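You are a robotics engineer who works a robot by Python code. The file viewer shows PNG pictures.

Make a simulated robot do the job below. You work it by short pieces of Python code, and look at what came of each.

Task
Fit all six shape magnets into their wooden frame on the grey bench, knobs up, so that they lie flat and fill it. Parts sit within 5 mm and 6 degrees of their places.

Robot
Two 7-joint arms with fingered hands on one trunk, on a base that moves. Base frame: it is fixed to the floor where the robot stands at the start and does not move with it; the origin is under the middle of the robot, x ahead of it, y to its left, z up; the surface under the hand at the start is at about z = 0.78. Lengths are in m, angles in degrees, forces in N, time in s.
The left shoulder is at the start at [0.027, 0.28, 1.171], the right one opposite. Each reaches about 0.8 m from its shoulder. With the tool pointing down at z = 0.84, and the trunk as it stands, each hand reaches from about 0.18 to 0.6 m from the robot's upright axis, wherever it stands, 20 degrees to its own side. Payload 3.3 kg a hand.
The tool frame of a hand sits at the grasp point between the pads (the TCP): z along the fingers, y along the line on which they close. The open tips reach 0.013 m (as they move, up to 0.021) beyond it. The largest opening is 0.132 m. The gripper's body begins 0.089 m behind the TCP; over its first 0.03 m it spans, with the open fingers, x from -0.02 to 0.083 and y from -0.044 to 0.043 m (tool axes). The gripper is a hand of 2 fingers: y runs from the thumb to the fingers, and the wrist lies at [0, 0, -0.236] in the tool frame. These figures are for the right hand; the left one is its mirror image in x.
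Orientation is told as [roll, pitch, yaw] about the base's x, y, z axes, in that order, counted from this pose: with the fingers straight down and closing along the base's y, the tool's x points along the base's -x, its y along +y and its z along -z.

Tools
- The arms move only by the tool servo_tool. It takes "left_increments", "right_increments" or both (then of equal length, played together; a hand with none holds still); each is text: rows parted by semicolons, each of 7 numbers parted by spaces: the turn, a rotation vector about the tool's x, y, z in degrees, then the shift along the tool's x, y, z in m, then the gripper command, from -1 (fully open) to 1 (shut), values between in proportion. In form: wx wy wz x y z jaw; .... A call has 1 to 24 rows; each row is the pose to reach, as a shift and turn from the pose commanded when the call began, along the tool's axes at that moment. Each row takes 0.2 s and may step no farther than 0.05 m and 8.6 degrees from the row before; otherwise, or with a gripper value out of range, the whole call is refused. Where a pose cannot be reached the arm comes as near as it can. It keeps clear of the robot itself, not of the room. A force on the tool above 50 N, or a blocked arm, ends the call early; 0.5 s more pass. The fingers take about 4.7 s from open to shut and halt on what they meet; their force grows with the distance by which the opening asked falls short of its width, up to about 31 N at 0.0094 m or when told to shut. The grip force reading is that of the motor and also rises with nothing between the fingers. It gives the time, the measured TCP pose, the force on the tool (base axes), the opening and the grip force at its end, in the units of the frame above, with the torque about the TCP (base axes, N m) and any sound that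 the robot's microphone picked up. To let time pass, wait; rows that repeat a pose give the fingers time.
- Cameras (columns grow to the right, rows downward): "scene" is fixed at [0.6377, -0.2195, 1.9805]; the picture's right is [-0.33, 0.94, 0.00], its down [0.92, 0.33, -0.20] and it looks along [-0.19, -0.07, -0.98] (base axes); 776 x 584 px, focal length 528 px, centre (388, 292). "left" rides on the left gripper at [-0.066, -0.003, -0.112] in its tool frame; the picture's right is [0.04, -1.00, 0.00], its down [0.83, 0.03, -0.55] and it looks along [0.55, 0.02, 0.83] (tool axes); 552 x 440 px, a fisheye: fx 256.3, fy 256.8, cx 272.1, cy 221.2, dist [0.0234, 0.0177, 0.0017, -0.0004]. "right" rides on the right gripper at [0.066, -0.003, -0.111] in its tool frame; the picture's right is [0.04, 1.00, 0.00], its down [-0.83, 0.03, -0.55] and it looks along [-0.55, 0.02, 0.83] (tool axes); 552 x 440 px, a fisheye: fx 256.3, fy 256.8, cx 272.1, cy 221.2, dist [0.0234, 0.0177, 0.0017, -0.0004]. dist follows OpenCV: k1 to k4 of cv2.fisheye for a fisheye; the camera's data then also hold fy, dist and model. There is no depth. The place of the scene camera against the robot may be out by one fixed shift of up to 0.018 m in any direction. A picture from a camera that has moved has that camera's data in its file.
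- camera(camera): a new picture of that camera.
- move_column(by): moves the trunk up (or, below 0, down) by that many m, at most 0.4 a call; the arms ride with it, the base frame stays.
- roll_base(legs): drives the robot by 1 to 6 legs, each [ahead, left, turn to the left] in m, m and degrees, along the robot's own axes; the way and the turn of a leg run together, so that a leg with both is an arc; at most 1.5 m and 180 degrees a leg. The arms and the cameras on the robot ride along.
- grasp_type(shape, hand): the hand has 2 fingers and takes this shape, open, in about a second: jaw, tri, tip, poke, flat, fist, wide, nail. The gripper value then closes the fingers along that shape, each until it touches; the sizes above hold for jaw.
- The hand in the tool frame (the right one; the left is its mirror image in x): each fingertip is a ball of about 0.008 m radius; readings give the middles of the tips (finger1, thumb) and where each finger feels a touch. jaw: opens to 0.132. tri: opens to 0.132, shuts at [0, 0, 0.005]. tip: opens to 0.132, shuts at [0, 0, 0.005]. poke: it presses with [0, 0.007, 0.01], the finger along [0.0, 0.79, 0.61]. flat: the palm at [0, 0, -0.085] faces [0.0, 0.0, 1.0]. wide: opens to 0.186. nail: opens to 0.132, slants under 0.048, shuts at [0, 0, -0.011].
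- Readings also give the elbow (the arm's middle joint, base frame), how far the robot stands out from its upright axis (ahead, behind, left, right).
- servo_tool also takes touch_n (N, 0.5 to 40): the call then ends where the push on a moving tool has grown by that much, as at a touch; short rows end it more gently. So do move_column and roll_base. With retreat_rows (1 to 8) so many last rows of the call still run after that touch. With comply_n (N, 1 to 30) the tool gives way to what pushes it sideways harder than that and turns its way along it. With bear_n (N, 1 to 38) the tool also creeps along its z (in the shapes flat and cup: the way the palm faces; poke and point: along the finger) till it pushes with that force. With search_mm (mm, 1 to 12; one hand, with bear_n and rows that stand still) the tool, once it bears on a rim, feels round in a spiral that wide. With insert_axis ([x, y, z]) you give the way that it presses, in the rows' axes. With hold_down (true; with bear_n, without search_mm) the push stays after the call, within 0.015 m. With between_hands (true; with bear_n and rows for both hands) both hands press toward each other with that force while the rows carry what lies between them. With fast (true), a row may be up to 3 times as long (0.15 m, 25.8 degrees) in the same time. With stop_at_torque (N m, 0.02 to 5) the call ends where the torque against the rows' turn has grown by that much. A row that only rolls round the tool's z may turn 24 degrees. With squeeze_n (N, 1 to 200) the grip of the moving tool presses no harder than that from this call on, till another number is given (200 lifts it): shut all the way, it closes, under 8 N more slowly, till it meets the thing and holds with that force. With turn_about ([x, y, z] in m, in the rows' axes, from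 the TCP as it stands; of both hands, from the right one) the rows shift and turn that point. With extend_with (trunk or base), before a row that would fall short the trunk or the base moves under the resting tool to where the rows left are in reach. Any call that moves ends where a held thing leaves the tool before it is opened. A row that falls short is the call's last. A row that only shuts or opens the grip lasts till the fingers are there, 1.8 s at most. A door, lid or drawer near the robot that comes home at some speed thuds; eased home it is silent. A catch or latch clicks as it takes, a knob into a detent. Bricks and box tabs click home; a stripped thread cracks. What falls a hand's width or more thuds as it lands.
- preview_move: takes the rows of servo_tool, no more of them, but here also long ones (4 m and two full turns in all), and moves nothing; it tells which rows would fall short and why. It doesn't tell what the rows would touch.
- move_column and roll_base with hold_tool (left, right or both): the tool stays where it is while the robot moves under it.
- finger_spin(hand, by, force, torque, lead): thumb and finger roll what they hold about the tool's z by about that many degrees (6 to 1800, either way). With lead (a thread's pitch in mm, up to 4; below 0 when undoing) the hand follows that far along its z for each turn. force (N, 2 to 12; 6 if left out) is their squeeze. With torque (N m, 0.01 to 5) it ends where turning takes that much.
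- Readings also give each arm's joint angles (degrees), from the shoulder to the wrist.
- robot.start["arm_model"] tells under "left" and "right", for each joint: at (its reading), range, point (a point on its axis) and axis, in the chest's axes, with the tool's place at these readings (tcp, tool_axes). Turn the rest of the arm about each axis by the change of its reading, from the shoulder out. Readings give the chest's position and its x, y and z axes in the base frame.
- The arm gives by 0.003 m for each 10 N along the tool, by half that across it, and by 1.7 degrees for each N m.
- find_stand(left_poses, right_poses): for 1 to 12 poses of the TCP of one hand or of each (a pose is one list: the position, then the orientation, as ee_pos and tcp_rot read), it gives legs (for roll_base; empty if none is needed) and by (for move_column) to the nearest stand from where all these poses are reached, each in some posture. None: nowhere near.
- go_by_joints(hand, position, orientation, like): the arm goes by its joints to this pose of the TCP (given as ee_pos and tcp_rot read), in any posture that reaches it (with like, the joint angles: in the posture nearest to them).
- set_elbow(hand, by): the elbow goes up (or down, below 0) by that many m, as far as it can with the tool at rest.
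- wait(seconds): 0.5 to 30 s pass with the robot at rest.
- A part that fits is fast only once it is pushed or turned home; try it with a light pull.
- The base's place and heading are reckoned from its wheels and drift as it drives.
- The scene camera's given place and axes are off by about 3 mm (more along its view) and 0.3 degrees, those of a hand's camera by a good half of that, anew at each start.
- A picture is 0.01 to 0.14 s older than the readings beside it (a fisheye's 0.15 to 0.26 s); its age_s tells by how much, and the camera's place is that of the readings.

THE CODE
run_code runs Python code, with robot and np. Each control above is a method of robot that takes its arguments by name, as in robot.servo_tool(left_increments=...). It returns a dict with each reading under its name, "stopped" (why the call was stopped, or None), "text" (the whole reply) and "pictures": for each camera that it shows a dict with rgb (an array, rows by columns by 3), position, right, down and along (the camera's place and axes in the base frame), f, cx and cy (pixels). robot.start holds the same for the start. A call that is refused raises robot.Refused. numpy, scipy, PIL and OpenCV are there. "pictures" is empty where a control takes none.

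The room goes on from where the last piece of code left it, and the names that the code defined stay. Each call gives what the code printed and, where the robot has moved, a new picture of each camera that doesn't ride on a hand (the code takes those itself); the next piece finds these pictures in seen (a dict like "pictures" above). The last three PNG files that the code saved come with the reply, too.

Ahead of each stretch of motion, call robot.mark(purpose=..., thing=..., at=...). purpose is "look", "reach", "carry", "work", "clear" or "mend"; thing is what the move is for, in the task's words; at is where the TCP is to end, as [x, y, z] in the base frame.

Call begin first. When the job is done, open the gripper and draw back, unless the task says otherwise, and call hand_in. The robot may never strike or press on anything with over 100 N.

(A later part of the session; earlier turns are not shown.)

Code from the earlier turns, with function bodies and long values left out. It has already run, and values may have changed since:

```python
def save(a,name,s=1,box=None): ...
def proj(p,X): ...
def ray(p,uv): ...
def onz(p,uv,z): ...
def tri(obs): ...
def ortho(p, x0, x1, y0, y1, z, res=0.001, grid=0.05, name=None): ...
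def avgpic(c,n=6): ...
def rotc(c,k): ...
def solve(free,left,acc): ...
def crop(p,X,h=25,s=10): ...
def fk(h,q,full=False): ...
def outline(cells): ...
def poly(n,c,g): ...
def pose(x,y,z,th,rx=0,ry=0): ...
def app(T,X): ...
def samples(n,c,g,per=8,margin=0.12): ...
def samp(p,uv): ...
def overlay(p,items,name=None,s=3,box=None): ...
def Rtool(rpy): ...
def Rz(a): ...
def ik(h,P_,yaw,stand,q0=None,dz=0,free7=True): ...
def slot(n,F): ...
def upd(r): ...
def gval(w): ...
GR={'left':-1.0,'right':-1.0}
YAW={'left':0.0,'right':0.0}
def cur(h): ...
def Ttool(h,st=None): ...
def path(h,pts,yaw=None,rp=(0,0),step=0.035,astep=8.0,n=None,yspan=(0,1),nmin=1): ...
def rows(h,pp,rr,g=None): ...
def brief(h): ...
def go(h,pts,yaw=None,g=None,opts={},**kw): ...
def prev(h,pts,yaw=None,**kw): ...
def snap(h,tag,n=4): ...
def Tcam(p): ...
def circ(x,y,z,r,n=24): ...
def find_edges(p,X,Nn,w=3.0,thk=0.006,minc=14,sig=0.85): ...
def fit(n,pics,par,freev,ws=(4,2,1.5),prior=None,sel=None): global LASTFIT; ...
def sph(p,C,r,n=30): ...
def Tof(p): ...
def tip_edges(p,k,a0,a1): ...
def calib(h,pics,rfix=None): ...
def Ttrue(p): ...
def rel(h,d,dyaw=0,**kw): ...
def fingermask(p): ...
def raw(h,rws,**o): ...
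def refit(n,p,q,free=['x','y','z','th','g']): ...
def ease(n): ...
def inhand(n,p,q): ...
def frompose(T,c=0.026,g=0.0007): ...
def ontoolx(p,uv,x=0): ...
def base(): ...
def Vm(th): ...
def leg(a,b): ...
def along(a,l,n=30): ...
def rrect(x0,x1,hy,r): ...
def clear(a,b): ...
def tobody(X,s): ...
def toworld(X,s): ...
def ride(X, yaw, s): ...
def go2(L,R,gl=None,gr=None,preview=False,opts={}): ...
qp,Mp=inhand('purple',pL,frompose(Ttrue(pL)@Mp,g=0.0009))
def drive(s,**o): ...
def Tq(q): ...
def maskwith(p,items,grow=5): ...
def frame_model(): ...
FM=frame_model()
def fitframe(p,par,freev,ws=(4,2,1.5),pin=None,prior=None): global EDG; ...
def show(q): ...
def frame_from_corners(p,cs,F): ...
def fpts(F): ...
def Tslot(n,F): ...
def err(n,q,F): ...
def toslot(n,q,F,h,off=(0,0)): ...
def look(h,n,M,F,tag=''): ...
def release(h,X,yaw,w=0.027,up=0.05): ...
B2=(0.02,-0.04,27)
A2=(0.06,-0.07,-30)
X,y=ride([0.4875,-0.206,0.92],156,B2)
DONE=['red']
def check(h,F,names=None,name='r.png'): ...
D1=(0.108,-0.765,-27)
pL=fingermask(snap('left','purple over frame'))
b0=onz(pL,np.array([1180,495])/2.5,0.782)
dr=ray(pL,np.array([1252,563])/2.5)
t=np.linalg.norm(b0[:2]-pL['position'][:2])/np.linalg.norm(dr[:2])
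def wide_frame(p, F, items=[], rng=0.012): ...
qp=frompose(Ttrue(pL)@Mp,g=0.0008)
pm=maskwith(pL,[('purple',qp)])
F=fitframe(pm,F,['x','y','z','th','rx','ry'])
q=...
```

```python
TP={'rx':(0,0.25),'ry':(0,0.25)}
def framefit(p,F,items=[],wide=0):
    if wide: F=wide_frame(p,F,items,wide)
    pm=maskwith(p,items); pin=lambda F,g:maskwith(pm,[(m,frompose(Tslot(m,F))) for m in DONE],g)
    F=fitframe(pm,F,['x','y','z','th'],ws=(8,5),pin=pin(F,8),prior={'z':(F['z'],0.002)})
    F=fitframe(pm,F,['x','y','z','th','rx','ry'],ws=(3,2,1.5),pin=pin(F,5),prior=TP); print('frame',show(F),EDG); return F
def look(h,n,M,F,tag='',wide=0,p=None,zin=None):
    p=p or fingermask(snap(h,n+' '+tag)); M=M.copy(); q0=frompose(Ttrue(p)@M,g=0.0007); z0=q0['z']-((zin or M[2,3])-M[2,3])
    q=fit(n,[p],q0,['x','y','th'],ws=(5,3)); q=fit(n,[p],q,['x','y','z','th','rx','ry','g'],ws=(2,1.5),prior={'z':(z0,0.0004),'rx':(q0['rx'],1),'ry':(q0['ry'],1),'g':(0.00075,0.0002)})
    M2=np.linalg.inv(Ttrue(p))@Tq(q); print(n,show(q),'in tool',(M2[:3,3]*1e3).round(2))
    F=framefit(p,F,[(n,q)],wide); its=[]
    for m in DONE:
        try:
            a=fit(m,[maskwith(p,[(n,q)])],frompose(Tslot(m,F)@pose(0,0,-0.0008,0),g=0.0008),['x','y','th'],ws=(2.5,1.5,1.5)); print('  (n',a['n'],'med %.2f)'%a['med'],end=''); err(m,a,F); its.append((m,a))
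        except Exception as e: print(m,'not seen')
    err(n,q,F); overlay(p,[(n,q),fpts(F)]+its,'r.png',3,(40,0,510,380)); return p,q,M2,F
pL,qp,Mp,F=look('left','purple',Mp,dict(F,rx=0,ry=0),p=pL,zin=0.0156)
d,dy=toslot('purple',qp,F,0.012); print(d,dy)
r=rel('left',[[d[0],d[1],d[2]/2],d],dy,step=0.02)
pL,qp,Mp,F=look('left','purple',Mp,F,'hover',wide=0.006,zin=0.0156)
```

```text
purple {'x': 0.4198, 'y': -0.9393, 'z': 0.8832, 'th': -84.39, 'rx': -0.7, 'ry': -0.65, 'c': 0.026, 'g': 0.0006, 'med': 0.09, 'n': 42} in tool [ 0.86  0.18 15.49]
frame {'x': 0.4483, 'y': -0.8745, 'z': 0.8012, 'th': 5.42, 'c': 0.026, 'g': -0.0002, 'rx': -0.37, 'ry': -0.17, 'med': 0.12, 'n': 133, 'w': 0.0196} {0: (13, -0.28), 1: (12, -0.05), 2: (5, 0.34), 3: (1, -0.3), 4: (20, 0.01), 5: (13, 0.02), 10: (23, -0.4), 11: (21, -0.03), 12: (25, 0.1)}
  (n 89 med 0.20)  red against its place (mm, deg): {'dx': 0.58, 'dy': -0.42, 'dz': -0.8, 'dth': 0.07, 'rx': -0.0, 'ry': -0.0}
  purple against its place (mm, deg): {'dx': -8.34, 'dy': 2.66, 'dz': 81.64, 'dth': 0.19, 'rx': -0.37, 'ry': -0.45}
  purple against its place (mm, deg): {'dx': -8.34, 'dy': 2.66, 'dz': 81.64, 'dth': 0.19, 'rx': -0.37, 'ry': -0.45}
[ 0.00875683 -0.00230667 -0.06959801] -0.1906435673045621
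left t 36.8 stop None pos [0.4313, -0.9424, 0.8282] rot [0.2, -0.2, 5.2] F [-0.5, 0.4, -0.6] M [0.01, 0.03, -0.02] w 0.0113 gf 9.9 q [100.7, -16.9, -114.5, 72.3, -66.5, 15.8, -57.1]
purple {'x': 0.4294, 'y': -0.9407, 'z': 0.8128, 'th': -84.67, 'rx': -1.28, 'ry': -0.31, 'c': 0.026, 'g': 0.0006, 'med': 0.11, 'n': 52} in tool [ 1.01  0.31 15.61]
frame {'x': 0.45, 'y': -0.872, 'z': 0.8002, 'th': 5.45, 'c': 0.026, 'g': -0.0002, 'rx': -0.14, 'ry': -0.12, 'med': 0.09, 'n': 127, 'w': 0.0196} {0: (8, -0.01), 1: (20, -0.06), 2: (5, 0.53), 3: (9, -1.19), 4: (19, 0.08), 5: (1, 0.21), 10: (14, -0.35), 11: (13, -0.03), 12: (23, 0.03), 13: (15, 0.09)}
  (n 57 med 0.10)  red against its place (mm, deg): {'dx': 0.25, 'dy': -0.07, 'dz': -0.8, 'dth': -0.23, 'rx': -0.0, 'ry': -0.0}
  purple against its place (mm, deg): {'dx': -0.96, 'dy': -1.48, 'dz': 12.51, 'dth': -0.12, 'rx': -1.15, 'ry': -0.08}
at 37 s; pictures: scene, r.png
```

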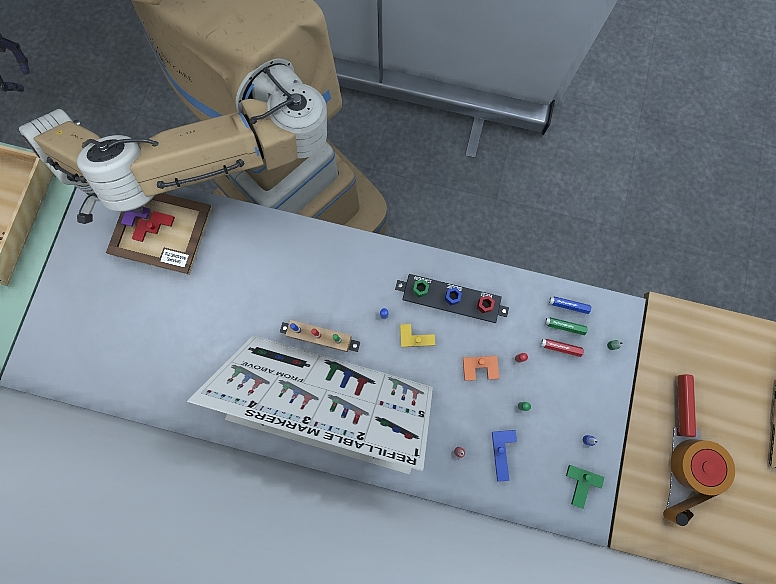

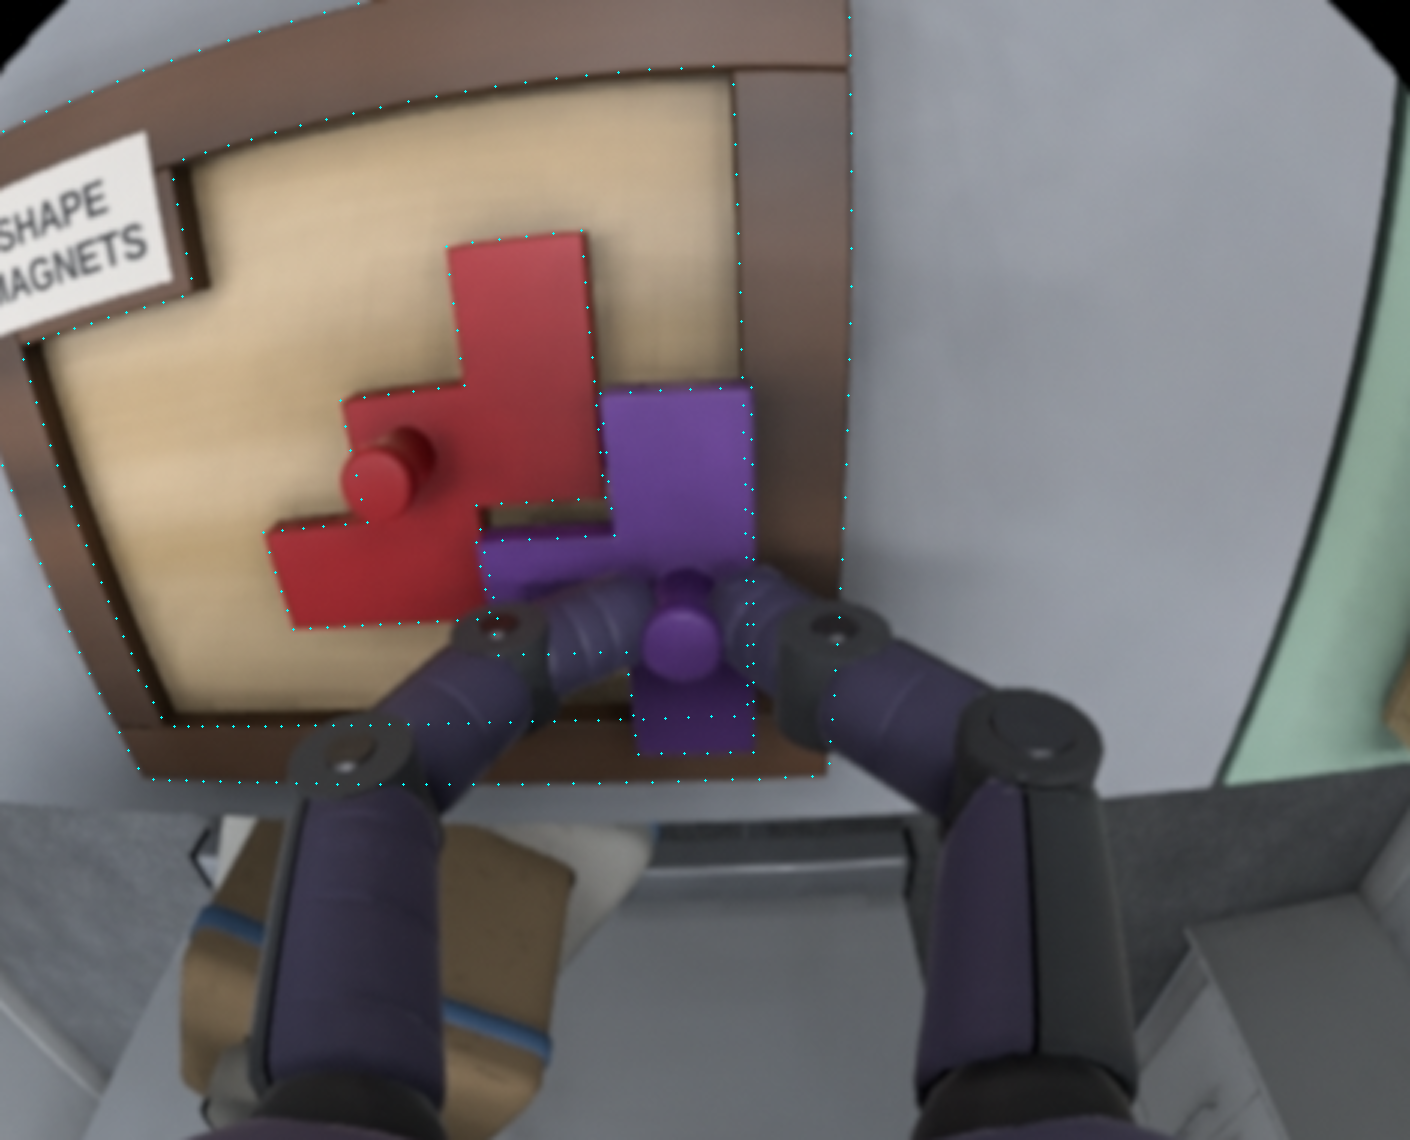

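```python
d,dy=toslot('purple',qp,F,0.0078,(0.35,0.3)); print(d,dy)
r=rel('left',[[d[0],d[1],d[2]/2],d],0,step=0.003)
pL,qp,Mp,F=look('left','purple',Mp,F,'hover2',wide=0.003,zin=0.0156)
```

```text
purple against its place (mm, deg): {'dx': -0.96, 'dy': -1.48, 'dz': 12.51, 'dth': -0.12, 'rx': -1.15, 'ry': -0.08}
[ 0.00114969  0.00188119 -0.00471205] 0.11802808808744203
left t 37.7 stop None pos [0.4333, -0.9415, 0.8235] rot [0.2, -0.1, 5.2] F [0.8, 0.0, 1.0] M [-0.01, 0.01, 0.0] w 0.0113 gf 9.7 q [100.1, -16.7, -114.9, 72.4, -66.2, 15.3, -57.2]
purple {'x': 0.4306, 'y': -0.9381, 'z': 0.8086, 'th': -84.41, 'rx': -1.45, 'ry': -0.2, 'c': 0.026, 'g': 0.0006, 'med': 0.08, 'n': 52} in tool [ 1.06  0.28 15.6 ]
frame {'x': 0.45, 'y': -0.8699, 'z': 0.8, 'th': 5.58, 'c': 0.026, 'g': -0.0002, 'rx': -0.06, 'ry': -0.12, 'med': 0.09, 'n': 122, 'w': 0.0196} {0: (4, -0.08), 1: (20, 0.02), 2: (5, 0.52), 3: (8, -1.12), 4: (19, 0.06), 5: (2, 0.2), 10: (14, -0.44), 11: (12, -0.02), 12: (23, 0.03), 13: (15, 0.11)}
  (n 49 med 0.11)  red against its place (mm, deg): {'dx': 0.19, 'dy': -0.01, 'dz': -0.8, 'dth': -0.26, 'rx': -0.0, 'ry': -0.0}
  purple against its place (mm, deg): {'dx': 0.04, 'dy': -1.01, 'dz': 8.51, 'dth': 0.01, 'rx': -1.39, 'ry': 0.05}
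at 38 s; pictures: scene, r.png
```

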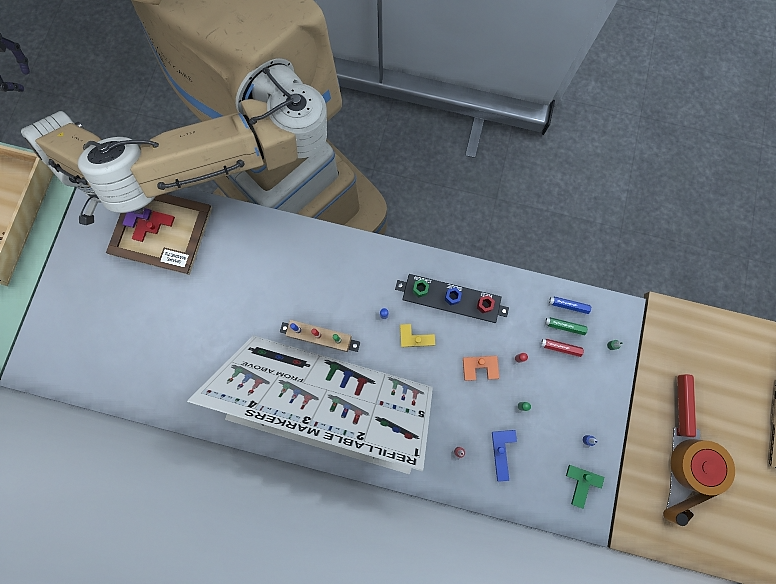

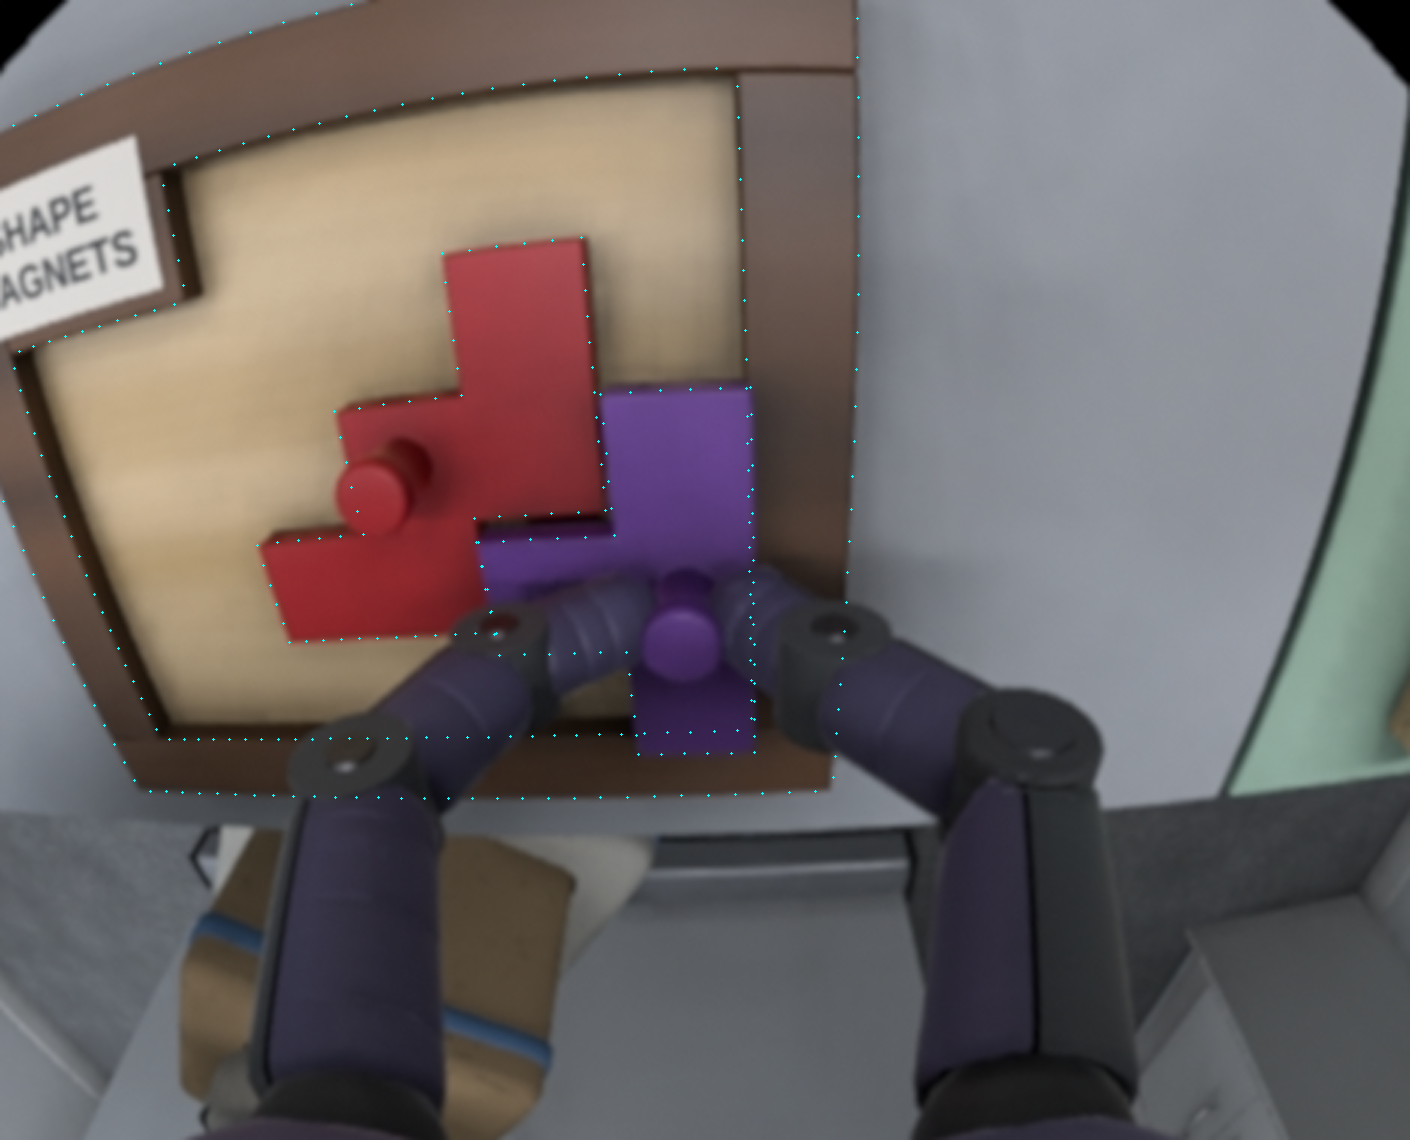

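```python
d,dy=toslot('purple',qp,F,0.0074,(0.2,0.0)); print(d,dy)
def nudge(h,d,dyaw=0,fr=(0.7,0.97,1.0),**o):
    p0,r0=cur(h); pp=np.array([p0+np.array(d)*f for f in fr]); rr=np.array([r0+[0,0,dyaw*f] for f in fr])
    r=upd(robot.servo_tool(**{h+'_increments':rows(h,pp,rr)},**o)); brief(h); return r
r=nudge('left',d)
pL,qp,Mp,F=look('left','purple',Mp,F,'hover3',wide=0.003,zin=0.0156)
```

```text
purple against its place (mm, deg): {'dx': 0.04, 'dy': -1.01, 'dz': 8.51, 'dth': 0.01, 'rx': -1.39, 'ry': 0.05}
[ 6.58598036e-05  1.02395104e-03 -1.10636634e-03] -0.008859061480734454
left t 38.4 stop None pos [0.4325, -0.939, 0.8225] rot [0.2, -0.1, 5.2] F [-1.0, 0.4, -0.7] M [-0.01, 0.04, 0.03] w 0.0113 gf 10.2 q [99.9, -16.5, -115.0, 72.6, -66.1, 15.1, -57.2]
purple {'x': 0.4314, 'y': -0.9386, 'z': 0.8068, 'th': -84.44, 'rx': -1.53, 'ry': -0.05, 'c': 0.026, 'g': 0.0007, 'med': 0.12, 'n': 52} in tool [ 1.04  0.27 15.6 ]
frame {'x': 0.45, 'y': -0.8716, 'z': 0.7995, 'th': 5.44, 'c': 0.026, 'g': -0.0002, 'rx': -0.12, 'ry': -0.14, 'med': 0.1, 'n': 125, 'w': 0.0196} {0: (2, -0.04), 1: (20, 0.03), 2: (5, 0.64), 3: (10, -0.76), 4: (19, 0.09), 5: (2, 0.25), 10: (16, -0.13), 11: (12, 0.07), 12: (23, 0.02), 13: (16, 0.11)}
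  (n 48 med 0.19)  red against its place (mm, deg): {'dx': 0.18, 'dy': 0.15, 'dz': -0.8, 'dth': -0.37, 'rx': -0.0, 'ry': -0.0}
  purple against its place (mm, deg): {'dx': 1.18, 'dy': 0.01, 'dz': 7.21, 'dth': 0.13, 'rx': -1.4, 'ry': 0.22}
at 38 s; pictures: scene, r.png
```

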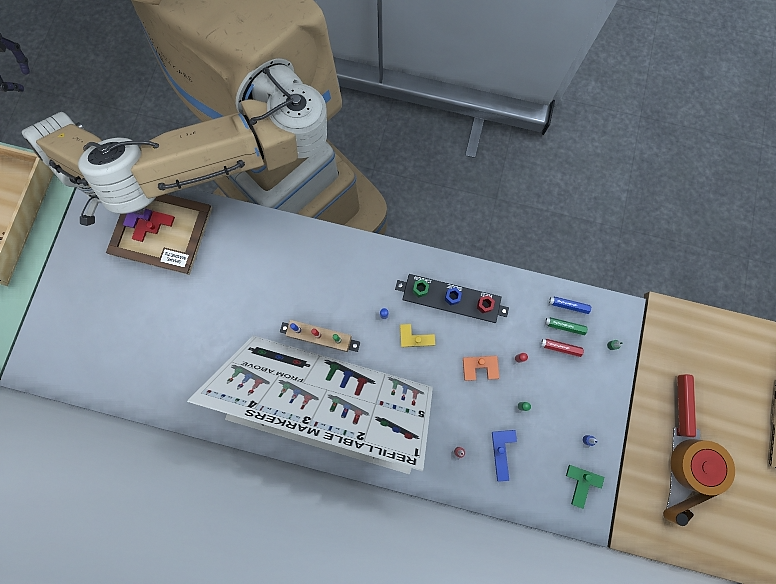

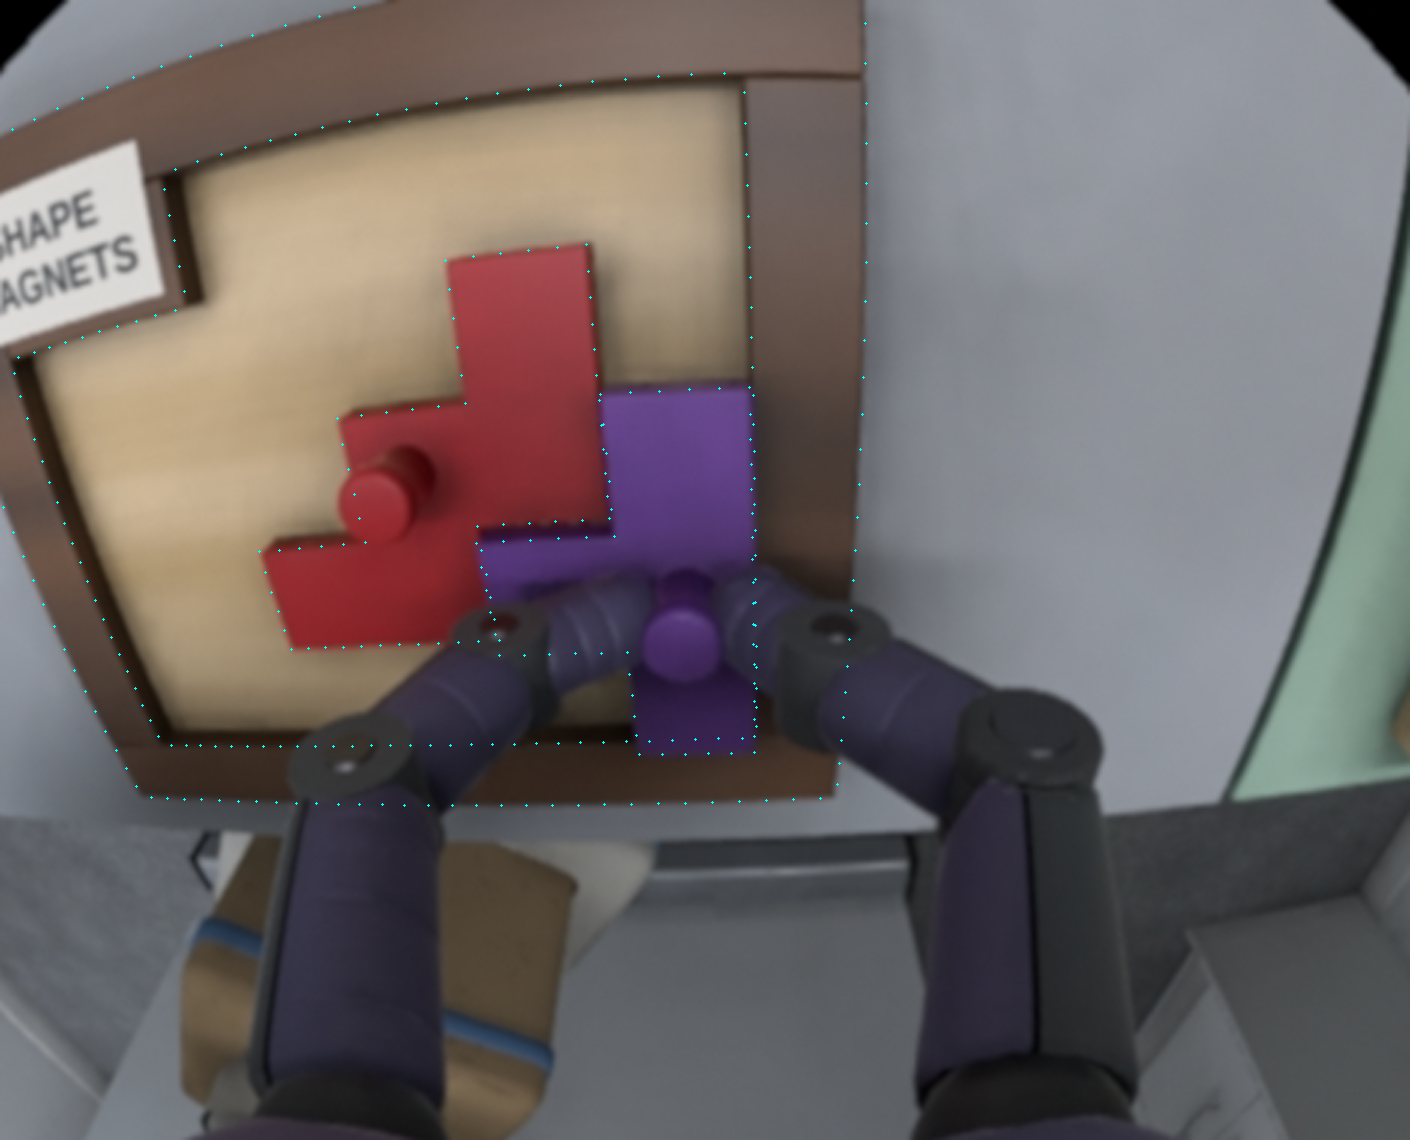

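```python
d,dy=toslot('purple',qp,F,-0.0025,(0.5,0.0)); print(d,dy)
r=rel('left',[[d[0],d[1],d[2]*0.06],d],0,step=0.0016,opts=dict(touch_n=2.0))
pL,qp,Mp,F=look('left','purple',Mp,F,'down',wide=0.003,zin=0.0156)
```

```text
purple against its place (mm, deg): {'dx': 1.18, 'dy': 0.01, 'dz': 7.21, 'dth': 0.13, 'rx': -1.4, 'ry': 0.22}
[-6.48731111e-04 -8.91115620e-05 -9.71481598e-03] -0.1291636101379936
left t 40.6 stop None pos [0.4335, -0.9389, 0.8131] rot [0.3, -0.1, 5.2] F [0.3, -0.4, 1.1] M [0.02, 0.0, 0.0] w 0.0114 gf 10.0 q [98.8, -16.8, -115.8, 72.0, -65.4, 14.4, -57.5]
purple {'x': 0.4313, 'y': -0.9383, 'z': 0.8001, 'th': -84.4, 'rx': -0.24, 'ry': 0.33, 'c': 0.026, 'g': 0.0007, 'med': 0.14, 'n': 51} in tool [ 1.3   0.4  15.36]
frame {'x': 0.4511, 'y': -0.8724, 'z': 0.8012, 'th': 5.51, 'c': 0.026, 'g': -0.0002, 'rx': -0.12, 'ry': -0.14, 'med': 0.14, 'n': 131, 'w': 0.0196} {0: (9, -0.07), 1: (20, 0.04), 2: (5, 0.5), 3: (9, -0.71), 4: (20, 0.08), 5: (5, 0.24), 10: (15, -0.27), 11: (9, 0.13), 12: (22, 0.02), 13: (17, 0.14)}
  (n 45 med 0.10)  red against its place (mm, deg): {'dx': 0.25, 'dy': 0.35, 'dz': -0.8, 'dth': -0.23, 'rx': -0.0, 'ry': -0.0}
  purple against its place (mm, deg): {'dx': -0.06, 'dy': 1.33, 'dz': -1.2, 'dth': 0.09, 'rx': -0.07, 'ry': 0.48}
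at 41 s; pictures: scene, r.png
```

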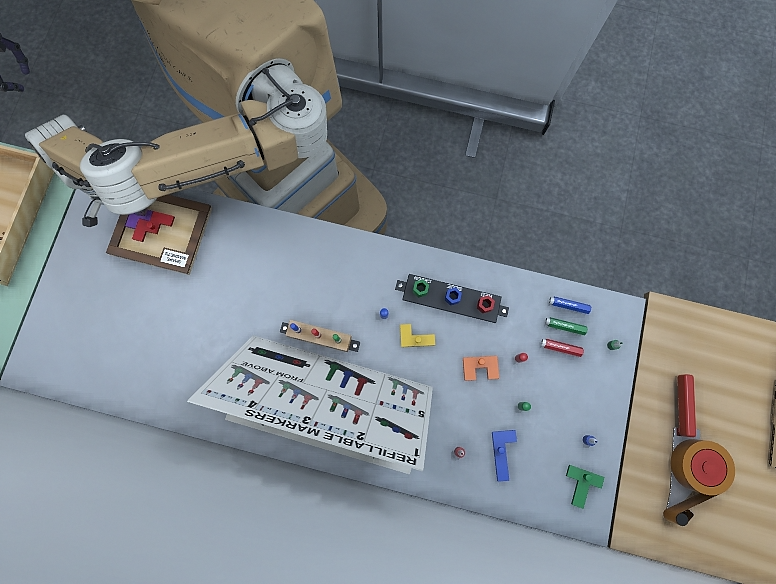

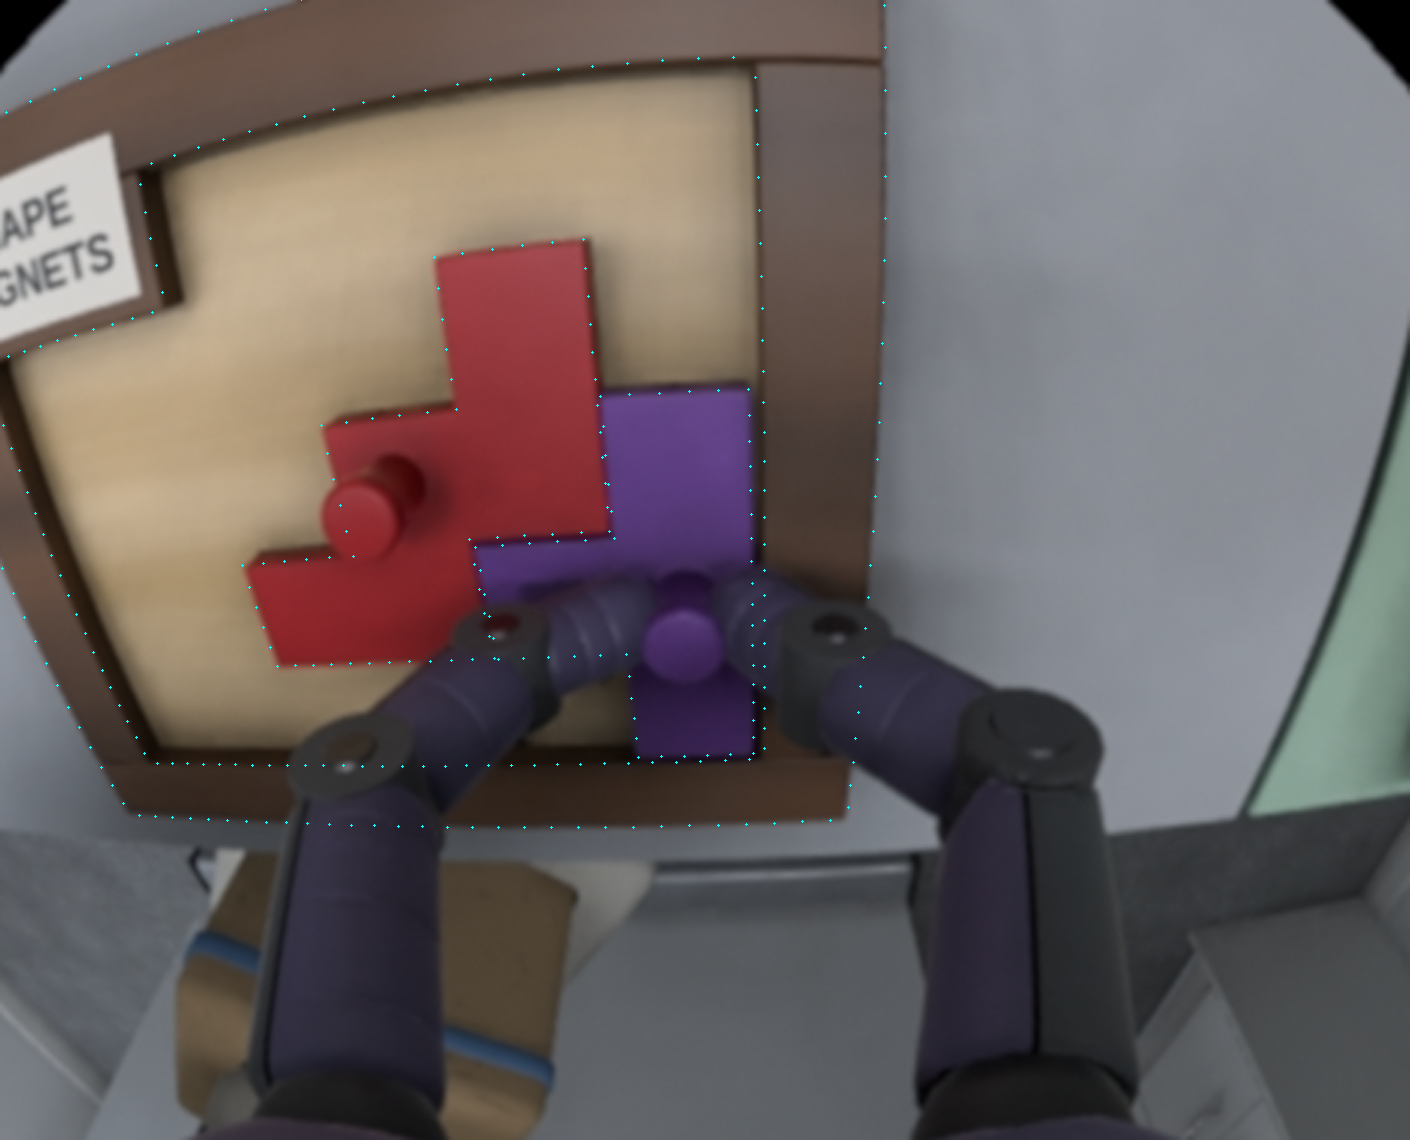

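```python
d,dy=toslot('purple',qp,F,-0.0009,(-0.06,0.0)); print(d,dy)
r=nudge('left',d,fr=(0.8,0.95,0.99,1.0))
pL,qp,Mp,F=look('left','purple',Mp,F,'down2',wide=0.003,zin=0.0154)
for yw in (90,): 
    for z in (0.8,0.9): print(ik('left',[0.645,0.229,z],yw,A2))
print(clear(base(),A2))
```

```text
purple against its place (mm, deg): {'dx': -0.06, 'dy': 1.33, 'dz': -1.2, 'dth': 0.09, 'rx': -0.07, 'ry': 0.48}
[ 0.00012566 -0.00132206  0.00030467] -0.08543743570942297
left t 41.5 stop None pos [0.4328, -0.94, 0.8139] rot [0.3, -0.1, 5.2] F [0.1, 0.1, 1.1] M [0.01, -0.02, 0.01] w 0.0114 gf 10.2 q [98.7, -17.1, -115.9, 71.4, -65.5, 14.7, -57.6]
purple {'x': 0.4299, 'y': -0.9383, 'z': 0.7991, 'th': -84.62, 'rx': 0.18, 'ry': 0.31, 'c': 0.026, 'g': 0.0007, 'med': 0.12, 'n': 53} in tool [ 1.24  0.62 15.23]
frame {'x': 0.4498, 'y': -0.8711, 'z': 0.8001, 'th': 5.47, 'c': 0.026, 'g': -0.0002, 'rx': -0.13, 'ry': -0.12, 'med': 0.11, 'n': 125, 'w': 0.0196} {0: (4, -0.05), 1: (20, 0.02), 2: (5, 0.49), 3: (10, -0.84), 4: (20, 0.09), 5: (5, 0.04), 10: (15, -0.39), 11: (8, 0.06), 12: (22, 0.03), 13: (16, 0.12)}
  (n 45 med 0.10)  red against its place (mm, deg): {'dx': 0.24, 'dy': 0.38, 'dz': -0.8, 'dth': -0.28, 'rx': 0.0, 'ry': 0.0}
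  purple against its place (mm, deg): {'dx': -0.18, 'dy': 0.08, 'dz': -1.13, 'dth': -0.09, 'rx': 0.34, 'ry': 0.4}
(array([  99.,   66., -120.,   76.,  -68.,    8.,  -49.]), 0.0)
(array([ 122.,   66., -129.,   80.,  -82.,   13.,  -49.]), 0.0)
{'col': 0.046, 'grey': 0.01, 'part': 0.262, 'foot': 0.173, 'legL': 0.071, 'legR': 0.071}
at 42 s; pictures: scene, r.png
```

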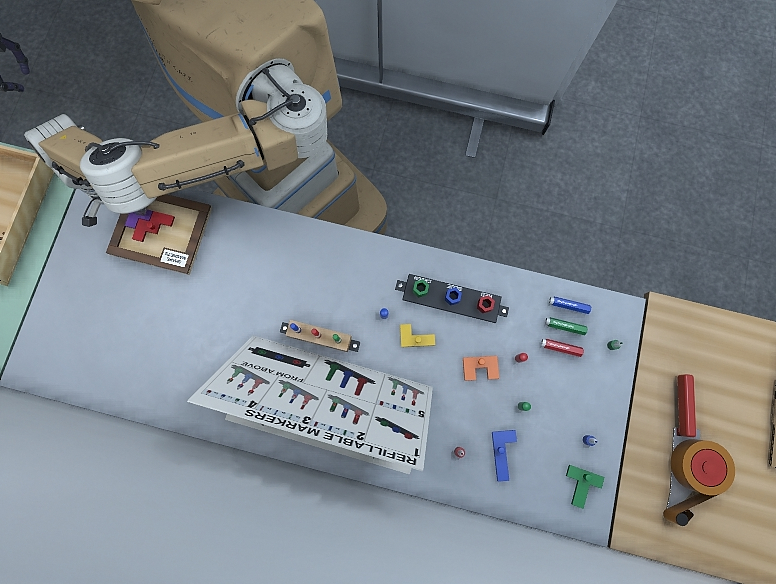

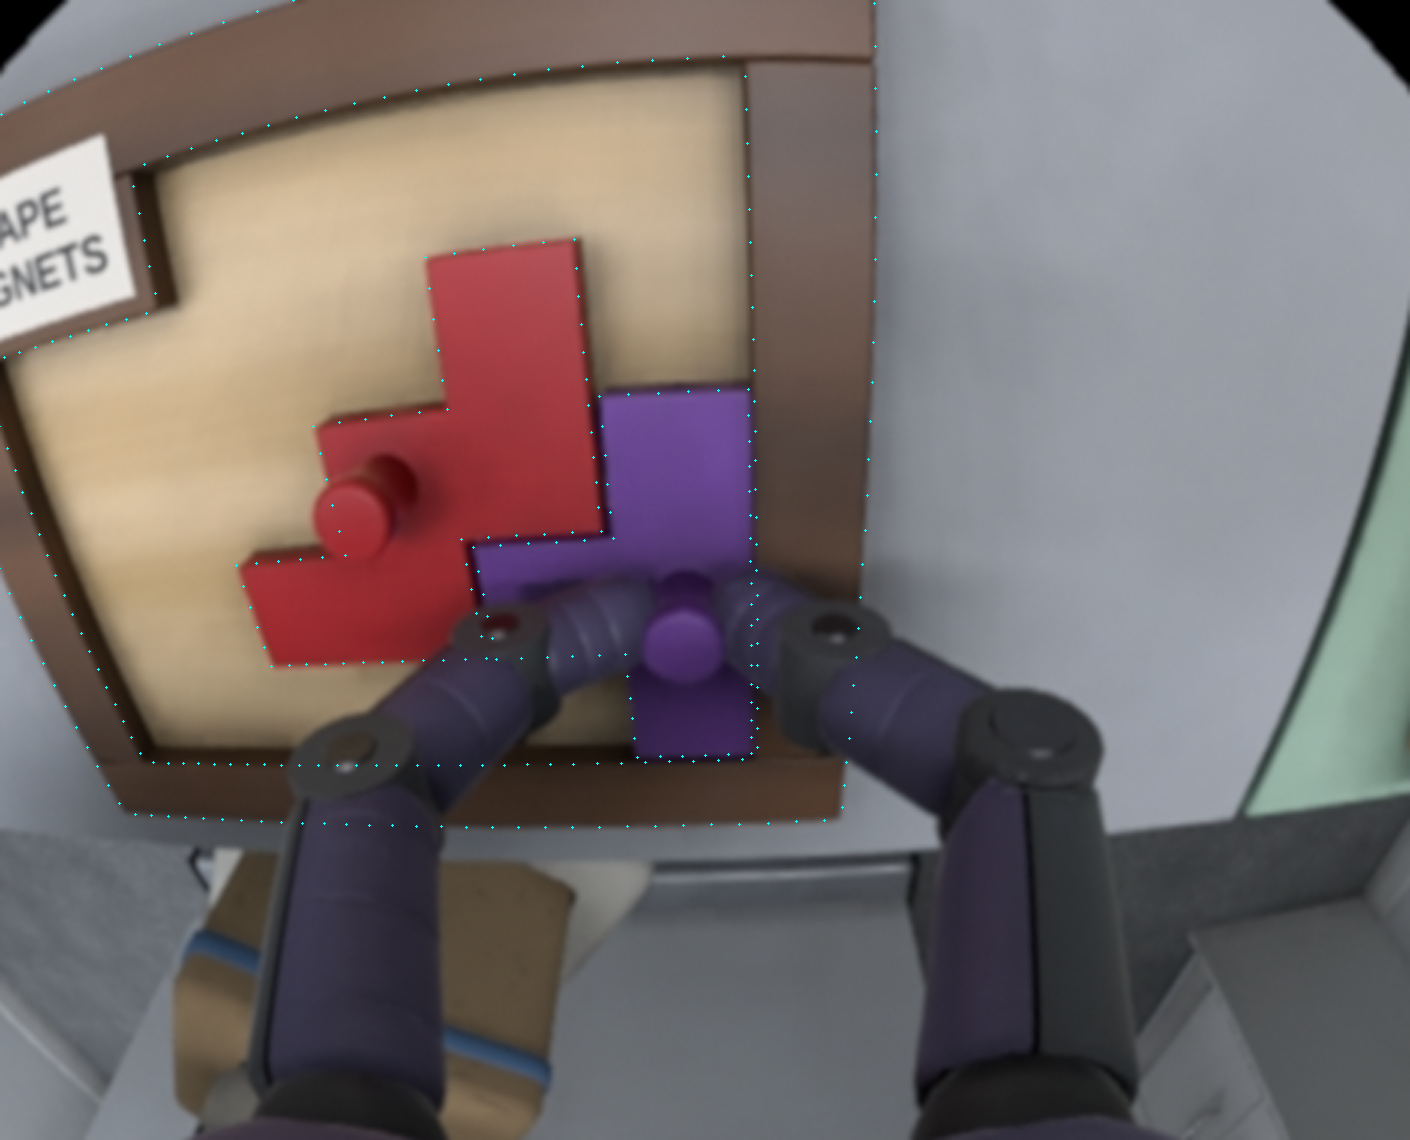

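```python
robot.mark(purpose='clear',thing='purple shape magnet',at=[0.46,-0.80,0.92])
r=release('left',np.array([0.46,-0.80,0.92]),93); DONE=['red','purple']
pL,F=check('left',F)
```

```text
left t 47.0 stop None pos [0.4608, -0.7998, 0.9188] rot [0.0, 0.1, 92.9] F [0.2, 0.1, 0.8] M [-0.02, 0.02, 0.02] w 0.0262 gf 0.0 q [116.4, 13.9, -107.3, 115.7, -69.6, 16.4, 40.9]
frame {'x': 0.45, 'y': -0.8718, 'z': 0.8014, 'th': 5.32, 'c': 0.026, 'g': -0.0002, 'rx': 0.59, 'ry': -0.2, 'med': 0.1, 'n': 111, 'w': 0.0196}
  n 62 med 0.2  red against its place (mm, deg): {'dx': -0.01, 'dy': -0.31, 'dz': -0.8, 'dth': 0.47, 'rx': 0.0, 'ry': -0.0}
  n 76 med 0.11  purple against its place (mm, deg): {'dx': 0.05, 'dy': -1.63, 'dz': -0.78, 'dth': -0.27, 'rx': 0.0, 'ry': -0.0}
at 47 s; pictures: scene, r.png
```

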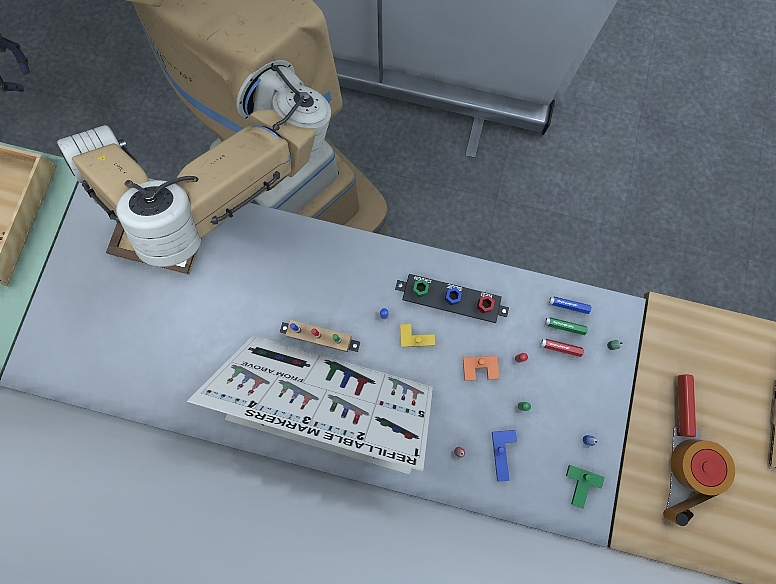

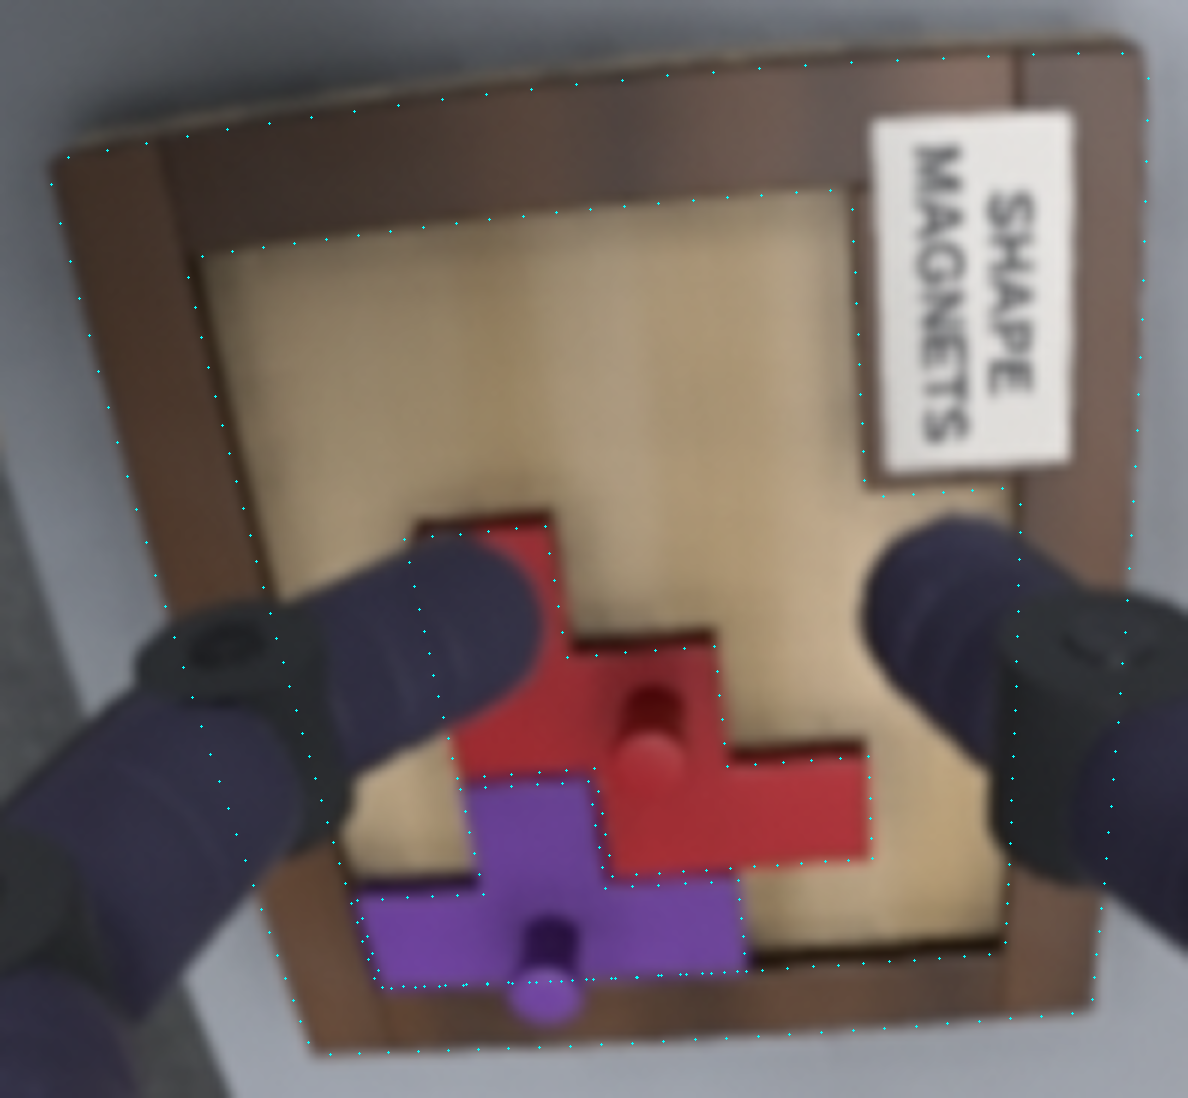

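```python
robot.mark(purpose='reach',thing='green shape magnet',at=[0.645,0.229,0.803])
r=drive(A2)
pL=fingermask(snap('left','A2'))
def find_piece(n,p,x,y,th,z=0.7885,rng=0.016):
    # coarse search on colour, then the edge fit
    X,Nn,_=samples(n,0.026,0.0008,per=3); best=None; rgb=p['rgb'].astype(np.float32); sat=(rgb.max(2)-rgb.min(2))/(rgb.max(2)+10); H,W=sat.shape
    for dth in (-3,0,3):
        T=pose(x,y,z,th+dth); A=app(T,X-Nn*0.003); B=app(T,X+Nn*0.003)
        for dx in np.arange(-rng,rng+1e-6,0.002):
            for dy in np.arange(-rng,rng+1e-6,0.002):
                a=proj(p,A+[dx,dy,0]).round().astype(int); b=proj(p,B+[dx,dy,0]).round().astype(int)
                ok=(np.minimum(a,b).min(1)>=0)&(np.maximum(a,b)[:,0]<W)&(np.maximum(a,b)[:,1]<H); a=a[ok];b=b[ok]; ok=~p['mask'][a[:,1],a[:,0]]
                s=(sat[a[ok,1],a[ok,0]]-sat[b[ok,1],b[ok,0]]).sum()
                if best is None or s>best[0]: best=(s,dict(x=x+dx,y=y+dy,z=z,th=th+dth,c=0.026,g=0.0008))
    q=fit(n,[p],best[1],['x','y','th'],ws=(5,3)); q=fit(n,[p],q,['x','y','z','th','g'],ws=(2,1.5),prior={'z':(z,0.0015),'g':(0.00075,0.0002)}); print(n,show(q)); return q
qy=find_piece('yellow',pL,0.4875,-0.206,22.2); qo=find_piece('orange',pL,0.487,-0.057,22.6)
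overlay(pL,[('yellow',qy),('orange',qo)],'l.png',2)
```

```text
leg [-0.376  0.589 -3.4  ] -> [  0.0553  -0.0655 -30.    ] None
left t 51.1 stop None pos [0.4073, -0.1144, 0.9186] rot [0.1, 0.1, 89.9] F [-0.1, 1.4, -0.1] M [0.0, -0.05, 0.01] w 0.0262 gf 0.1 q [116.4, 13.9, -107.3, 115.6, -69.6, 16.4, 40.7]
right t 51.1 stop None pos [0.1768, -0.5454, 0.919] rot [0.0, 0.2, 99.5] F [-0.3, -0.1, 0.1] M [0.03, 0.01, -0.02] w 0.0272 gf 0.0 q [138.1, -13.4, 143.1, 121.2, 35.9, 21.1, -45.9]
numpy/_core/fromnumeric.py:3860: RuntimeWarning: Mean of empty slice.
  return _methods._mean(a, axis=axis, dtype=dtype,
numpy/_core/_methods.py:144: RuntimeWarning: invalid value encountered in scalar divide
  ret = ret.dtype.type(ret / rcount)
yellow {'x': 0.4644, 'y': -0.1496, 'z': 0.7885, 'th': -74.13, 'c': 0.026, 'g': 0.0007, 'rx': 0, 'ry': 0, 'med': nan, 'n': 0}
orange {'x': 0.4874, 'y': -0.07, 'z': 0.7869, 'th': 22.56, 'c': 0.026, 'g': 0.0007, 'rx': 0, 'ry': 0, 'med': 0.08, 'n': 96}
at 51 s; pictures: scene, l.png
```

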